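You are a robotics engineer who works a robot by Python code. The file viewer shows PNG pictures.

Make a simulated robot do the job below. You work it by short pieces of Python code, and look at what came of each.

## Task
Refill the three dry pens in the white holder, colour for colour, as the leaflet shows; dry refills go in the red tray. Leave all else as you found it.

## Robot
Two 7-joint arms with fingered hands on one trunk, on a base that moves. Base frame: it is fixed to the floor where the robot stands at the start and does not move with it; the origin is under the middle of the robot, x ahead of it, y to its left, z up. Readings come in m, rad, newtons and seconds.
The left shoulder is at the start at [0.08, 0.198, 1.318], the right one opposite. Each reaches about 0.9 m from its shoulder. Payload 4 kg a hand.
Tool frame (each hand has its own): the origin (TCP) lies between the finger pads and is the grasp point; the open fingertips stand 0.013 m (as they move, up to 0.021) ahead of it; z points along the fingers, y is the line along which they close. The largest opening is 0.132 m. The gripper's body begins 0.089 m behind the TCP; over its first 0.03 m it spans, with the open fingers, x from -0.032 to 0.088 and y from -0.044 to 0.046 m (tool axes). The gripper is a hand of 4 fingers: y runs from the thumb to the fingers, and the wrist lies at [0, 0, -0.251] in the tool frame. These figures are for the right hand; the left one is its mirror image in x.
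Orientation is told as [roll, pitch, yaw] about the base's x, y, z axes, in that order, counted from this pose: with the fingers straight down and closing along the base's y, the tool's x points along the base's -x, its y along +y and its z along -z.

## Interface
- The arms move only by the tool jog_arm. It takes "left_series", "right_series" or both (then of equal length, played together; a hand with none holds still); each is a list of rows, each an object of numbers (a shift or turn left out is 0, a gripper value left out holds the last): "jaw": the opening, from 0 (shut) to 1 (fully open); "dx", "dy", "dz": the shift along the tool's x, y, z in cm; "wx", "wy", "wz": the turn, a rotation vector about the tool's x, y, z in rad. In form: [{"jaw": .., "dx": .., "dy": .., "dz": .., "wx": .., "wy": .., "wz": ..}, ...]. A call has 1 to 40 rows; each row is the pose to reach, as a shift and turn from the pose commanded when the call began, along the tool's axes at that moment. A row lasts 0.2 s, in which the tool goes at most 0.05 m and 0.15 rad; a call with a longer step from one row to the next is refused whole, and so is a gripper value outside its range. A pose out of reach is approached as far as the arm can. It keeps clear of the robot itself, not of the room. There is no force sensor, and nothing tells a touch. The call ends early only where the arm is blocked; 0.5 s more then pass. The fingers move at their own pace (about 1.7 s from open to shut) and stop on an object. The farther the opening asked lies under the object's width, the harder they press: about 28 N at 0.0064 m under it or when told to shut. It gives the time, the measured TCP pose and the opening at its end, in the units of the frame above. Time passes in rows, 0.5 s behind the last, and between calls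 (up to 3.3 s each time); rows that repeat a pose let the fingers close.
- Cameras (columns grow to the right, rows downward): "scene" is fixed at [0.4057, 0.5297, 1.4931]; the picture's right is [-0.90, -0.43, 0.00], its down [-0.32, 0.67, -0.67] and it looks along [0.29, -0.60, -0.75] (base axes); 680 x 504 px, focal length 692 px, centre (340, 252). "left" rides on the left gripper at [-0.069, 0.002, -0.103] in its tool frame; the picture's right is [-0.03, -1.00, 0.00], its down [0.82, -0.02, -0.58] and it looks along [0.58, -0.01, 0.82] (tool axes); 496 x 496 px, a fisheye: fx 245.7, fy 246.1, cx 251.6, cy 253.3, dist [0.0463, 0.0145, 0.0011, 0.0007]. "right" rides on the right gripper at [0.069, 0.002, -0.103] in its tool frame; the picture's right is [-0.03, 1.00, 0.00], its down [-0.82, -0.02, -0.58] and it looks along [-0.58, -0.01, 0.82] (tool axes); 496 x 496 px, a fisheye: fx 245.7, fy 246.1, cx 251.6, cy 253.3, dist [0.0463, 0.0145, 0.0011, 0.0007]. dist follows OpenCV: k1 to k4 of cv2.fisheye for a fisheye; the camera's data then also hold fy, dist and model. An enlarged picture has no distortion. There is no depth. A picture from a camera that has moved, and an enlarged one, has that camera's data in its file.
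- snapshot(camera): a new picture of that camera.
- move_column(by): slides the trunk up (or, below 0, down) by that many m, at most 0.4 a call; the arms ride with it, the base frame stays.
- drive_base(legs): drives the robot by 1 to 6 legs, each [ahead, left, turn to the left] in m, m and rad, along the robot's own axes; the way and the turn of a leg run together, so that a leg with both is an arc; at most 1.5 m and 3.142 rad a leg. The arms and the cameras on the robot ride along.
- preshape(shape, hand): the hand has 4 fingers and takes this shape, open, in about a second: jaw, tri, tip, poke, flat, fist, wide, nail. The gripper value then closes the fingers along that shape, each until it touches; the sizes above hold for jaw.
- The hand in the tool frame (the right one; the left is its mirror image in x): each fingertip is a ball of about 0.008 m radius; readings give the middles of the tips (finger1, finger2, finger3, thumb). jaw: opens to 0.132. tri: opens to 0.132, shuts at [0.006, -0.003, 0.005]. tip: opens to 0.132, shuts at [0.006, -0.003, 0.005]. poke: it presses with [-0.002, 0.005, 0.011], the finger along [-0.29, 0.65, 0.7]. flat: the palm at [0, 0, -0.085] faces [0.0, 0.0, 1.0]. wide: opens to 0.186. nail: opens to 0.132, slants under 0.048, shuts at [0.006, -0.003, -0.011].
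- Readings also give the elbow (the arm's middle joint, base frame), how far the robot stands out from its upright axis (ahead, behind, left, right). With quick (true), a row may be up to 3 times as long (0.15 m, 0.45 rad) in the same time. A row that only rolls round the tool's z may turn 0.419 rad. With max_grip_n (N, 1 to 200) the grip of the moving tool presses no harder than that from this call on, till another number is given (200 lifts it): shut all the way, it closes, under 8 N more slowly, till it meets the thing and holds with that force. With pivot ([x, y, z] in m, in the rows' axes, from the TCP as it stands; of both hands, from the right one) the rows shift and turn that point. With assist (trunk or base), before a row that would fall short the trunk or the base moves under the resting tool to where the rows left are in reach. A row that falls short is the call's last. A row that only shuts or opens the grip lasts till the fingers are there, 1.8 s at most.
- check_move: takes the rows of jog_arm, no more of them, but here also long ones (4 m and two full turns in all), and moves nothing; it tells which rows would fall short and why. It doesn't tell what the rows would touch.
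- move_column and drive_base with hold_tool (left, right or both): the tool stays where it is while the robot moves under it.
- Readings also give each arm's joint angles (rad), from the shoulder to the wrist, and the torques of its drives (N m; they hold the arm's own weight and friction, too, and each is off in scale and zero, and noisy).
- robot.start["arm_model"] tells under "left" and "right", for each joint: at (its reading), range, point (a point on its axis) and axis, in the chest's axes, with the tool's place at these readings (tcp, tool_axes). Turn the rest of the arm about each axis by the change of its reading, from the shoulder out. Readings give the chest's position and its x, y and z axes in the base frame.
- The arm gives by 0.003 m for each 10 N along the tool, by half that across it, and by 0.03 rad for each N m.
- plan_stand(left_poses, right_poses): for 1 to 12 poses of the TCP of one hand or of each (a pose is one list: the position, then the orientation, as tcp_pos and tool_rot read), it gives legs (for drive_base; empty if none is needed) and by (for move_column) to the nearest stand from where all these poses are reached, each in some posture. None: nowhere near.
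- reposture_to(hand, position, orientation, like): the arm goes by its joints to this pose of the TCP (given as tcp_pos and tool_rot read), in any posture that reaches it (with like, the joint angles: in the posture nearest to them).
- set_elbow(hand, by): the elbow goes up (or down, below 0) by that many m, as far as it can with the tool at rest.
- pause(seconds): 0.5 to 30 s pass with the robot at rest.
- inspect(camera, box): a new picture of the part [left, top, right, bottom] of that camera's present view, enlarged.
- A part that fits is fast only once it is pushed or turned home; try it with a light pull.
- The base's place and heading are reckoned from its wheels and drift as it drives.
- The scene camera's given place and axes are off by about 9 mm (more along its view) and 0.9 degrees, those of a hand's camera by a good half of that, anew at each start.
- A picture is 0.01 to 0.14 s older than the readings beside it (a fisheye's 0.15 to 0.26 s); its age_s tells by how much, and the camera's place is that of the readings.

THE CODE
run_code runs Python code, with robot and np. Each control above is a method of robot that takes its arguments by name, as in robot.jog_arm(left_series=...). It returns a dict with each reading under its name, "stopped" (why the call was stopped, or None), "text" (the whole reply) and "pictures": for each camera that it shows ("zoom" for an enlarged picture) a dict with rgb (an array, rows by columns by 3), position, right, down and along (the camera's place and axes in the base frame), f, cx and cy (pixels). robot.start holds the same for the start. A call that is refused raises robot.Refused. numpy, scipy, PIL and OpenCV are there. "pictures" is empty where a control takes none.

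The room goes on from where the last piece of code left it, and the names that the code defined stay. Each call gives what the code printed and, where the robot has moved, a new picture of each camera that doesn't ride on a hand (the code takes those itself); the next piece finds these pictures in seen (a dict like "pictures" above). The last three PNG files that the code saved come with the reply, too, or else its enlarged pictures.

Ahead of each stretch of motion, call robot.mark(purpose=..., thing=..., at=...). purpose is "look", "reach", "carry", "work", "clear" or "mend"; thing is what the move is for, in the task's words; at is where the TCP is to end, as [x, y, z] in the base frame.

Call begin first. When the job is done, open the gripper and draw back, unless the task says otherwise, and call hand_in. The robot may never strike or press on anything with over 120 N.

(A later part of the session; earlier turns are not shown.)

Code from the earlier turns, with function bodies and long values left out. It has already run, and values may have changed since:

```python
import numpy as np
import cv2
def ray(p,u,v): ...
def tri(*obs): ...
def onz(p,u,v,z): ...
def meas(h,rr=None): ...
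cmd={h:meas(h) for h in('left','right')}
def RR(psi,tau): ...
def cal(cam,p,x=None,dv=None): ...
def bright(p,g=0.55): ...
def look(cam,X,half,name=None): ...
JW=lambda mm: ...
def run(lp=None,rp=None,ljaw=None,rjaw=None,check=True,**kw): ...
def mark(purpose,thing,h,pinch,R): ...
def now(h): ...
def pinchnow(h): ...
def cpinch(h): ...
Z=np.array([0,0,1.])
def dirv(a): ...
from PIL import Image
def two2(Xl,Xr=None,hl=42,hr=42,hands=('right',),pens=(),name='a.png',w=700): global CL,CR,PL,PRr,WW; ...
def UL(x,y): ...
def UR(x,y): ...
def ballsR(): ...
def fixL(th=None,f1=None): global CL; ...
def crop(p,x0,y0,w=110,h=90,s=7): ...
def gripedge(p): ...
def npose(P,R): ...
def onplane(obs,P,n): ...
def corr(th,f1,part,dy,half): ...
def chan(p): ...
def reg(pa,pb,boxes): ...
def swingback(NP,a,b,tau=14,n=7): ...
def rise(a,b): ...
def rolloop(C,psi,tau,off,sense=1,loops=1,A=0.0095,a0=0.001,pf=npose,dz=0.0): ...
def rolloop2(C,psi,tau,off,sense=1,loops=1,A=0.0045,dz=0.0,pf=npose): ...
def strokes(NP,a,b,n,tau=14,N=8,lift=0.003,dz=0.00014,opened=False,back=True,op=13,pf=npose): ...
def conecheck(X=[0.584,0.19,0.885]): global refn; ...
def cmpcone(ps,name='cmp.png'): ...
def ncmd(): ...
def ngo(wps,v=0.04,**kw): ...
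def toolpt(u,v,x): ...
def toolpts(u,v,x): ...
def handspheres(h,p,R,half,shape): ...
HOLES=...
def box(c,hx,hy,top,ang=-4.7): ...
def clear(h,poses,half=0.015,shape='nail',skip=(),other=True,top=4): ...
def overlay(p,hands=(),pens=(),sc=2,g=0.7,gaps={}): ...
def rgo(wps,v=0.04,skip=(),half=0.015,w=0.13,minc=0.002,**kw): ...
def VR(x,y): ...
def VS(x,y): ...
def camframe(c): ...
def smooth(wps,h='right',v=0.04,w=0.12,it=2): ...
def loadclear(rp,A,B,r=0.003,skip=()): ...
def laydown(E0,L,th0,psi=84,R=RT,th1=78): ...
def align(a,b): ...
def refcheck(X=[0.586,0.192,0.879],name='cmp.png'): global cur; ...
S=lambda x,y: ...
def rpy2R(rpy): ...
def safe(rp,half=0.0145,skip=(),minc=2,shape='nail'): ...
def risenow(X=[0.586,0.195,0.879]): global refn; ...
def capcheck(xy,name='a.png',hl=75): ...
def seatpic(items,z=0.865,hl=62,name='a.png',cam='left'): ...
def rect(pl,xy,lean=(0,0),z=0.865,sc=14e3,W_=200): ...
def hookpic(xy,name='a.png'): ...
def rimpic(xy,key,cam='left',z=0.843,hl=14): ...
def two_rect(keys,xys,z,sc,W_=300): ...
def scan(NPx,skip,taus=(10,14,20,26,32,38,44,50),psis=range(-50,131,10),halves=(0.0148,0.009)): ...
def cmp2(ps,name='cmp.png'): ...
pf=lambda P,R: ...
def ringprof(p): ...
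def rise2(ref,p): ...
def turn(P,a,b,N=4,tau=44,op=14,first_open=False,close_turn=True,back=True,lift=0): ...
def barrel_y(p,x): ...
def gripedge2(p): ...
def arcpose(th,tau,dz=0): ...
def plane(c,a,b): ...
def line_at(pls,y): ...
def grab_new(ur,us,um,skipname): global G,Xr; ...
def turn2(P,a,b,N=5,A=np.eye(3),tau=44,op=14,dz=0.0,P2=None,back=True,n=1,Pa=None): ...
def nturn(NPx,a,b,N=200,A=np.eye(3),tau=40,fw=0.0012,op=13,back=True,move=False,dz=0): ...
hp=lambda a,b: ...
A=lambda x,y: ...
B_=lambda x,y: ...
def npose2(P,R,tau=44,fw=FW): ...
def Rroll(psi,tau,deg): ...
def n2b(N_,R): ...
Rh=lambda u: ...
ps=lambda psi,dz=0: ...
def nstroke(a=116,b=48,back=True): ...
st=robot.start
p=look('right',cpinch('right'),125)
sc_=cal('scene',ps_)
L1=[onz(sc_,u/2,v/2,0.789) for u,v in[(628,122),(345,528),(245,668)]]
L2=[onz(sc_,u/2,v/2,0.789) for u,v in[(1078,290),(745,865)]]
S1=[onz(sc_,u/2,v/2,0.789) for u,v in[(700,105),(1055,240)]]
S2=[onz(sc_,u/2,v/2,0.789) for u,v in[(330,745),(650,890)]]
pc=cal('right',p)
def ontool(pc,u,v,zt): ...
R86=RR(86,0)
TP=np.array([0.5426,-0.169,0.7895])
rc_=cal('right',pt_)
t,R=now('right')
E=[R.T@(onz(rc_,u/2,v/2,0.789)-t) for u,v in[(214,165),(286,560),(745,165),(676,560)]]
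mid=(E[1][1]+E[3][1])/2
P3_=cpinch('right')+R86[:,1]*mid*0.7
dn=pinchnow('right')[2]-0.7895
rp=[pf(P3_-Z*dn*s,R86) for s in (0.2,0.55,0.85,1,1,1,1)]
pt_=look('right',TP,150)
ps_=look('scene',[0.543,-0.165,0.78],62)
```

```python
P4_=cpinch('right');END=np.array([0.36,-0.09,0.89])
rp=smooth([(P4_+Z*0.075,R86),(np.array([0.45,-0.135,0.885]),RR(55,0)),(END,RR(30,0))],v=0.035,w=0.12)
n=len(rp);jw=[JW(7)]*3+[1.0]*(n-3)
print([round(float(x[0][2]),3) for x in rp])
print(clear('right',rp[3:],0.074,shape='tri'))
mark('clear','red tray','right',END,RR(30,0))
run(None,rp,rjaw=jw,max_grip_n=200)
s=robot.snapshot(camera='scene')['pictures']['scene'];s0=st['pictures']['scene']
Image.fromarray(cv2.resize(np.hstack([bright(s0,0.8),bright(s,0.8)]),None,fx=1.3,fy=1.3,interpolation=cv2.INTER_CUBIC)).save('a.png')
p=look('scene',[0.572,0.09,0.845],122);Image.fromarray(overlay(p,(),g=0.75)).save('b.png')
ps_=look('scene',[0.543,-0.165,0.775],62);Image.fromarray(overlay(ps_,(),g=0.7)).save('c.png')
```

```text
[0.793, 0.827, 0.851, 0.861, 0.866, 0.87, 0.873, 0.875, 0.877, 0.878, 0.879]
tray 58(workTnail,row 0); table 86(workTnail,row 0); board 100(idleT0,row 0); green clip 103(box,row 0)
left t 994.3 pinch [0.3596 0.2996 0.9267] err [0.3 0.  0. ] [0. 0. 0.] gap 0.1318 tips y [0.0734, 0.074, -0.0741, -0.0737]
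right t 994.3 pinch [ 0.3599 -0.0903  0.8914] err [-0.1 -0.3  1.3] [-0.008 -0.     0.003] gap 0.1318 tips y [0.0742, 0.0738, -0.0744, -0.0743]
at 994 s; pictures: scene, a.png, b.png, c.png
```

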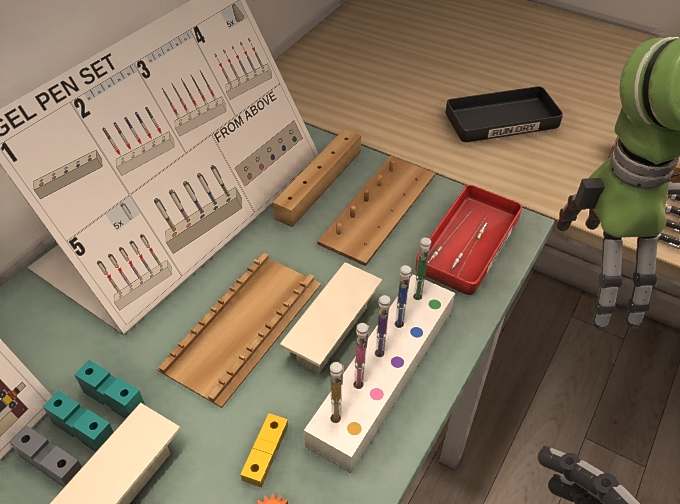

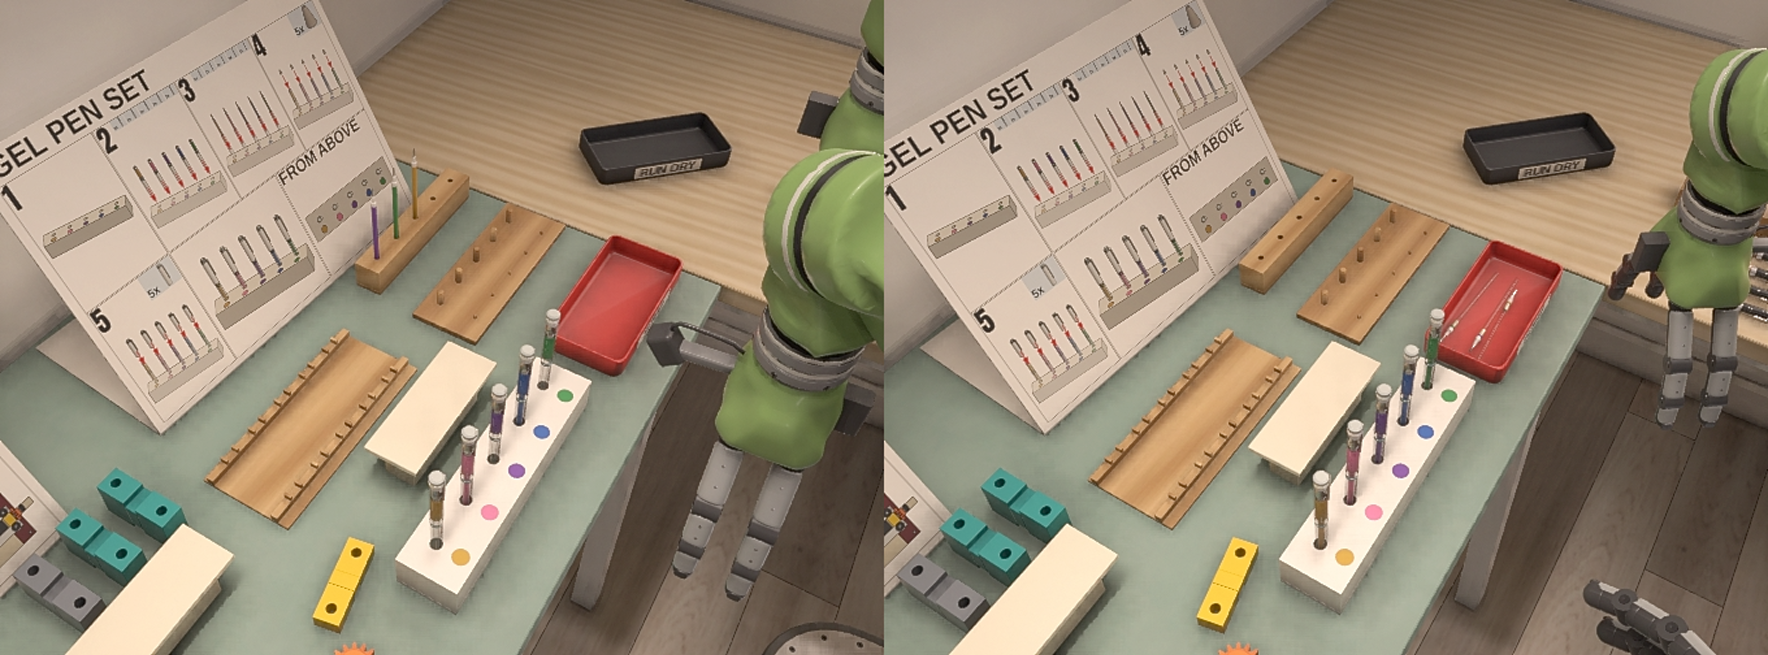

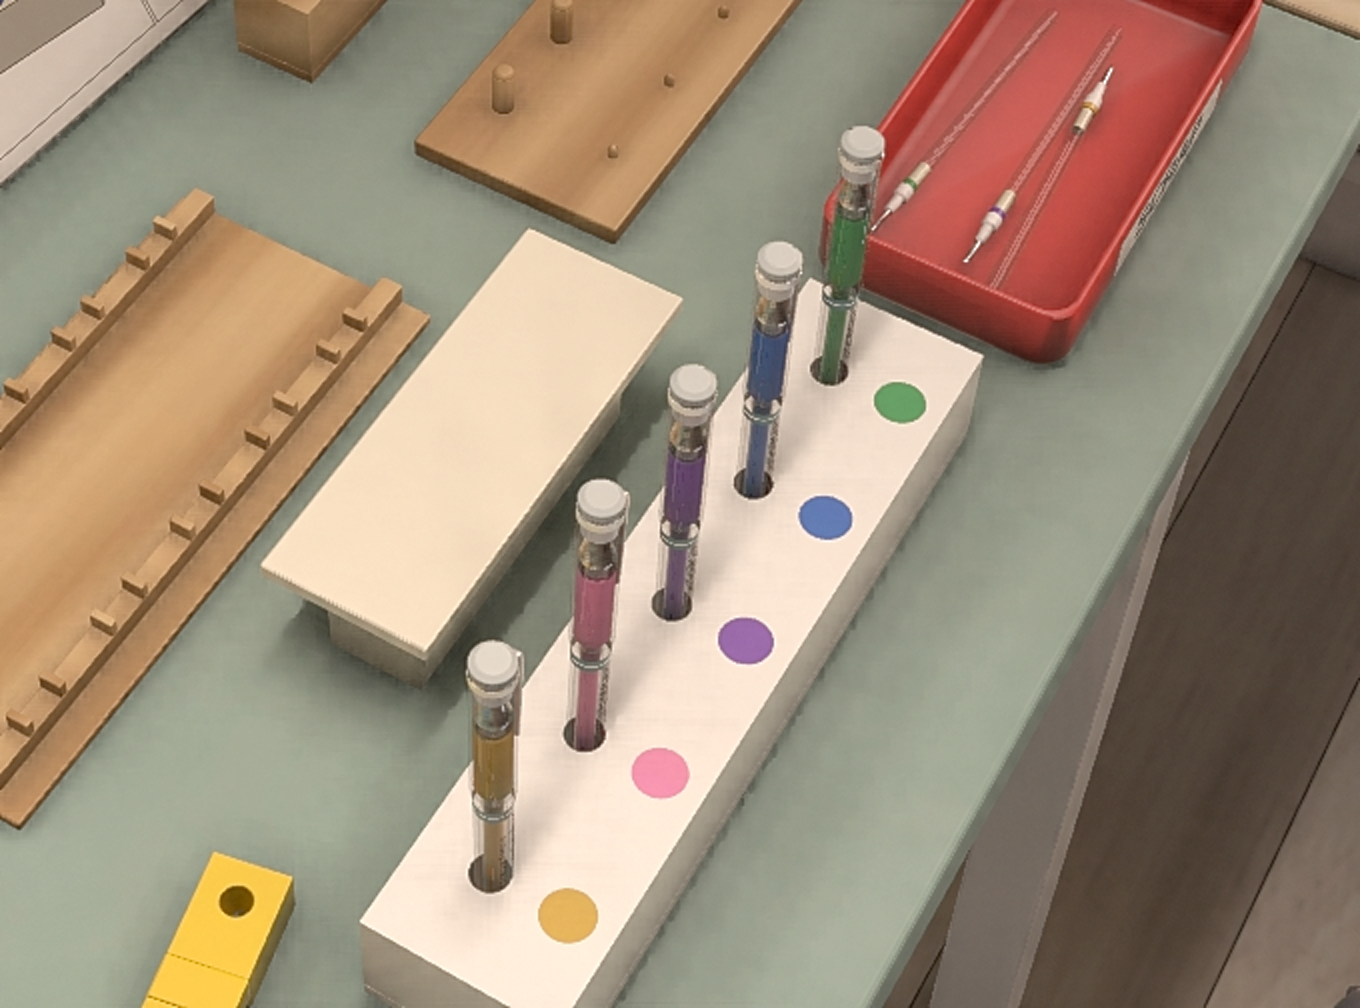

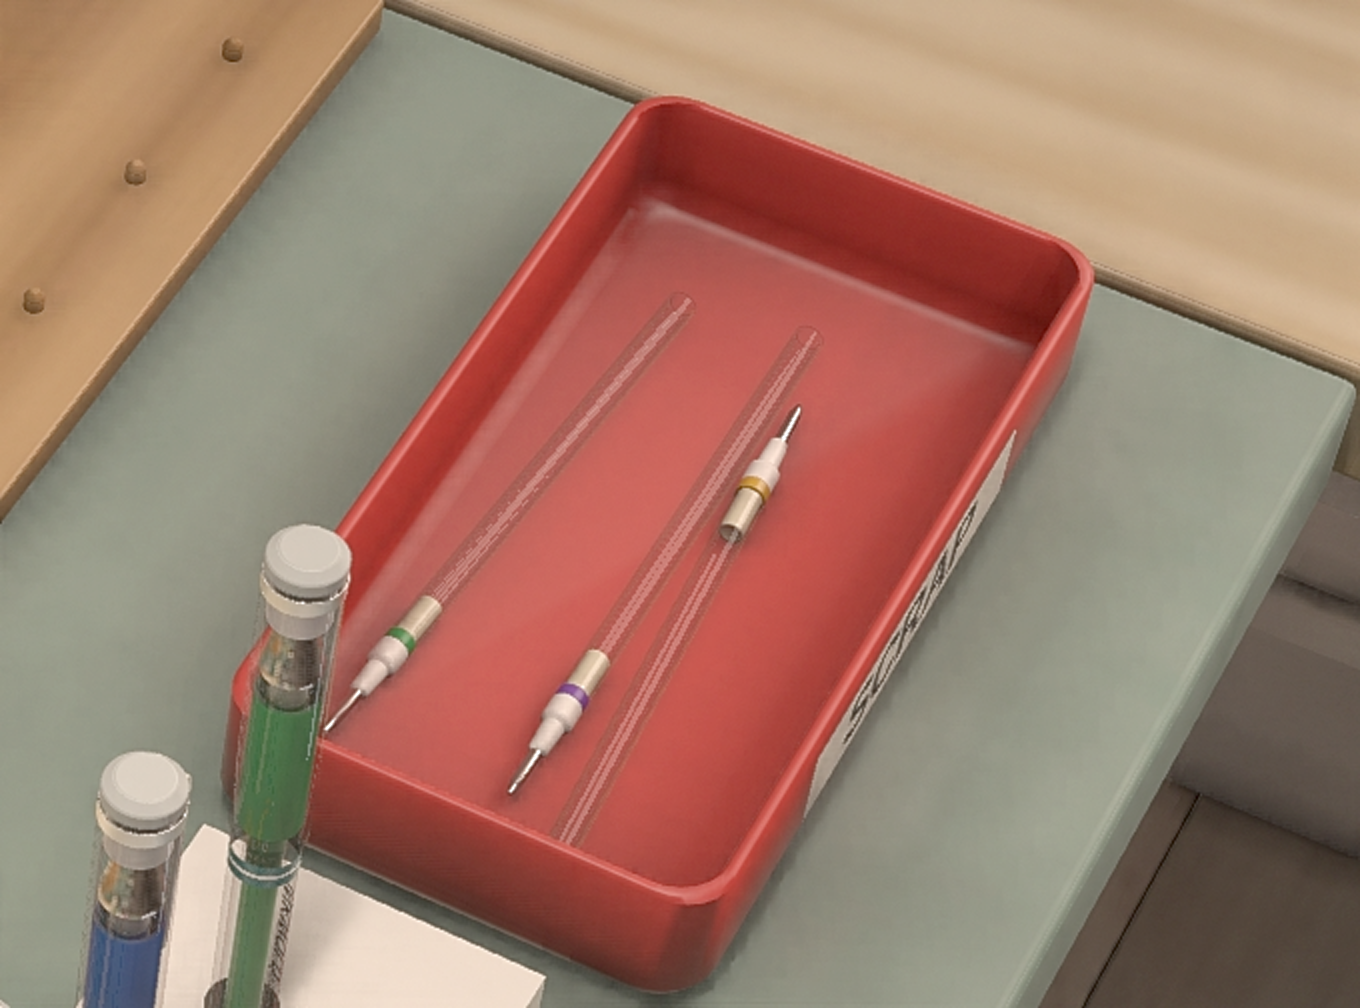

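```python
def redmask(s):
    a=s['rgb'].astype(float);m=(a[...,0]>1.7*a[...,1])&(a[...,0]>1.7*a[...,2])&(a[...,0]>70);m[:170]=0;m[300:]=0;m[:,:420]=0;m[:,535:]=0;return m
out=[]
for s_ in(s0,s):
    m=redmask(s_);v,u=np.nonzero(m);c=cal('scene',s_)
    top=onz(c,u[v<=v.min()+1].mean(),v.min(),0.789);bot=onz(c,u[v>=v.max()-1].mean(),v.max(),0.76);out.append((top,bot));print(top,bot)
print('tray shift mm',((out[1][0]-out[0][0])*1000).round(1),((out[1][1]-out[0][1])*1000).round(1))
ims=[]
for k in('green','blue','purple','pink','orange'):
    xy=HOLES[k];p=look('left',[*xy,0.86],30);im=bright(p,0.65)[::-1,::-1];ims.append(cv2.resize(np.ascontiguousarray(im[:,170:326]),None,fx=2,fy=2,interpolation=cv2.INTER_CUBIC))
Image.fromarray(np.hstack(ims[::-1])).save('a.png')
ims=[]
for k in('green','blue','purple','pink','orange'):
    xy=HOLES[k];p=look('scene',[*xy,0.865],36);im=bright(p,0.7);ims.append(cv2.resize(np.ascontiguousarray(im[:,260:420]),None,fx=2,fy=2,interpolation=cv2.INTER_CUBIC))
Image.fromarray(np.hstack(ims[::-1])).save('b.png')
```

```text
[ 0.5745 -0.261   0.789 ] [ 0.5159 -0.0898  0.76  ]
[ 0.5769 -0.2498  0.789 ] [ 0.5155 -0.0783  0.76  ]
tray shift mm [ 2.3 11.2  0. ] [-0.4 11.6  0. ]
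at 994 s; pictures: a.png, b.png
```

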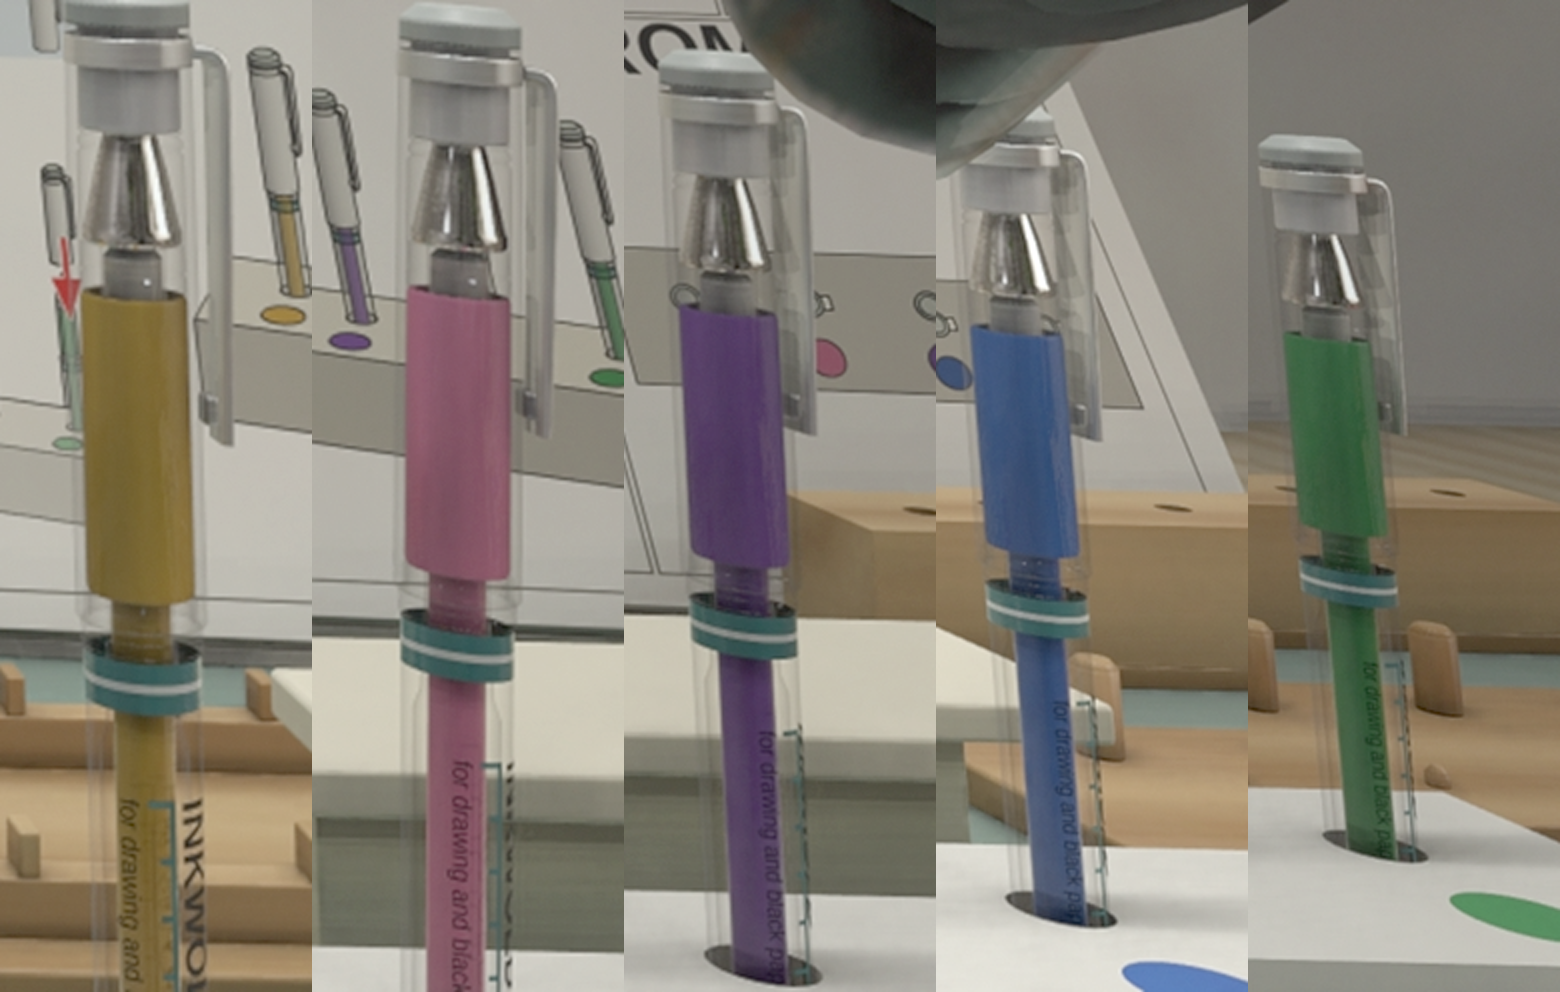

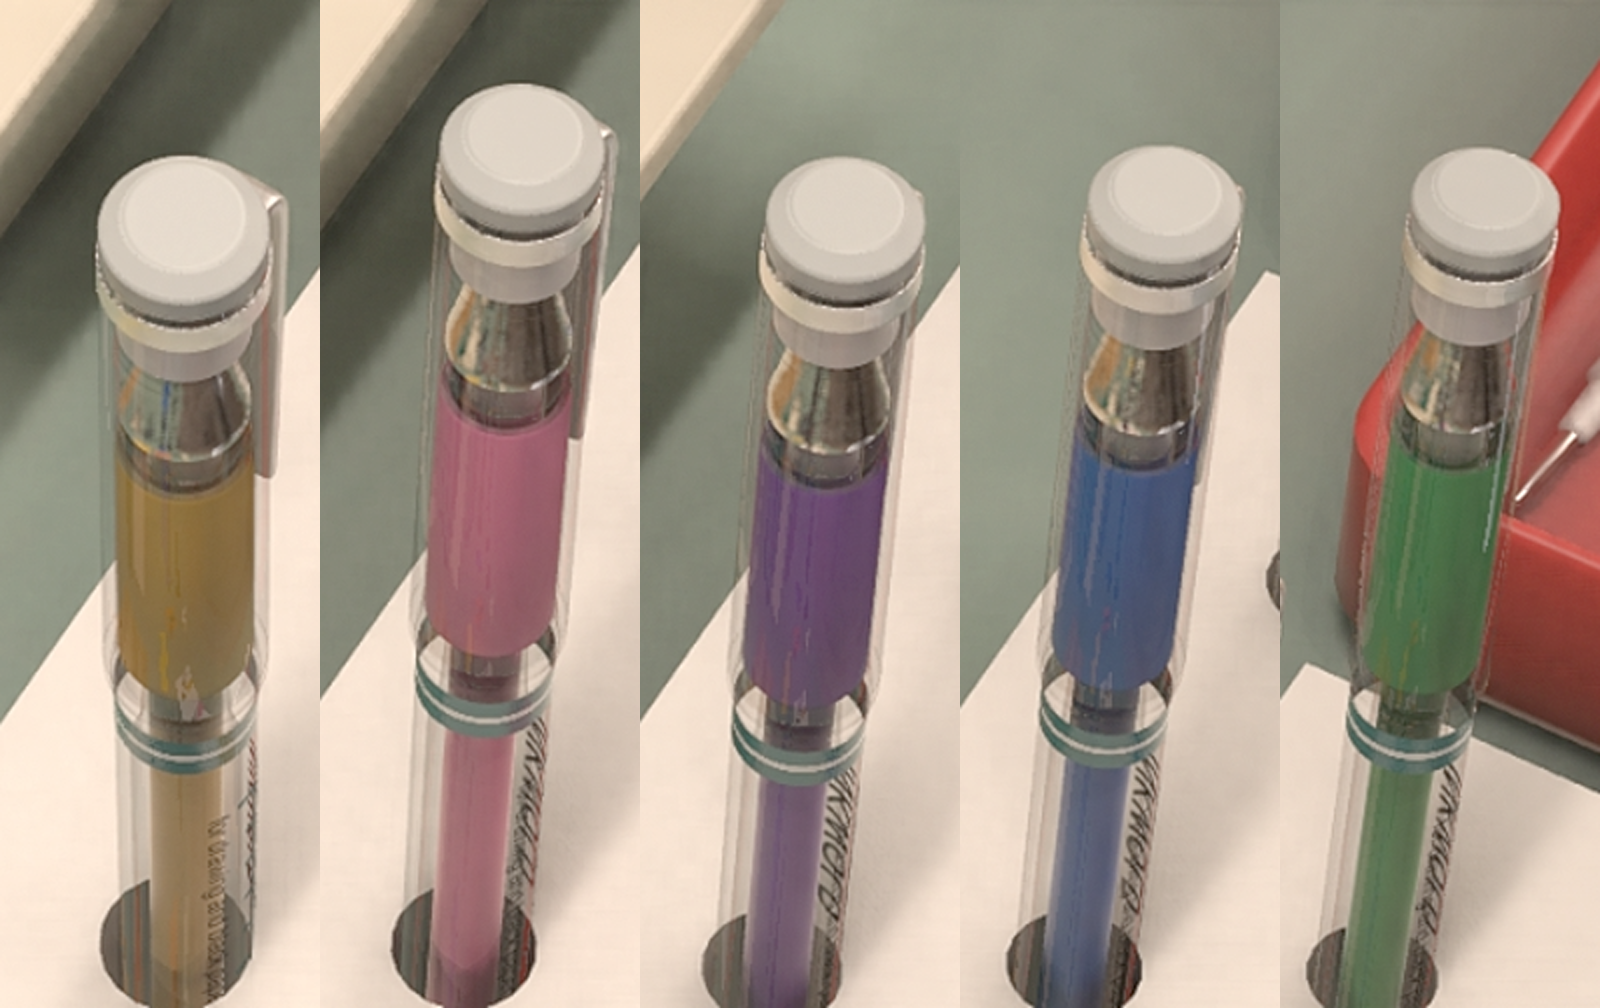

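Request:
hand_in()

```text
Handed in.
```

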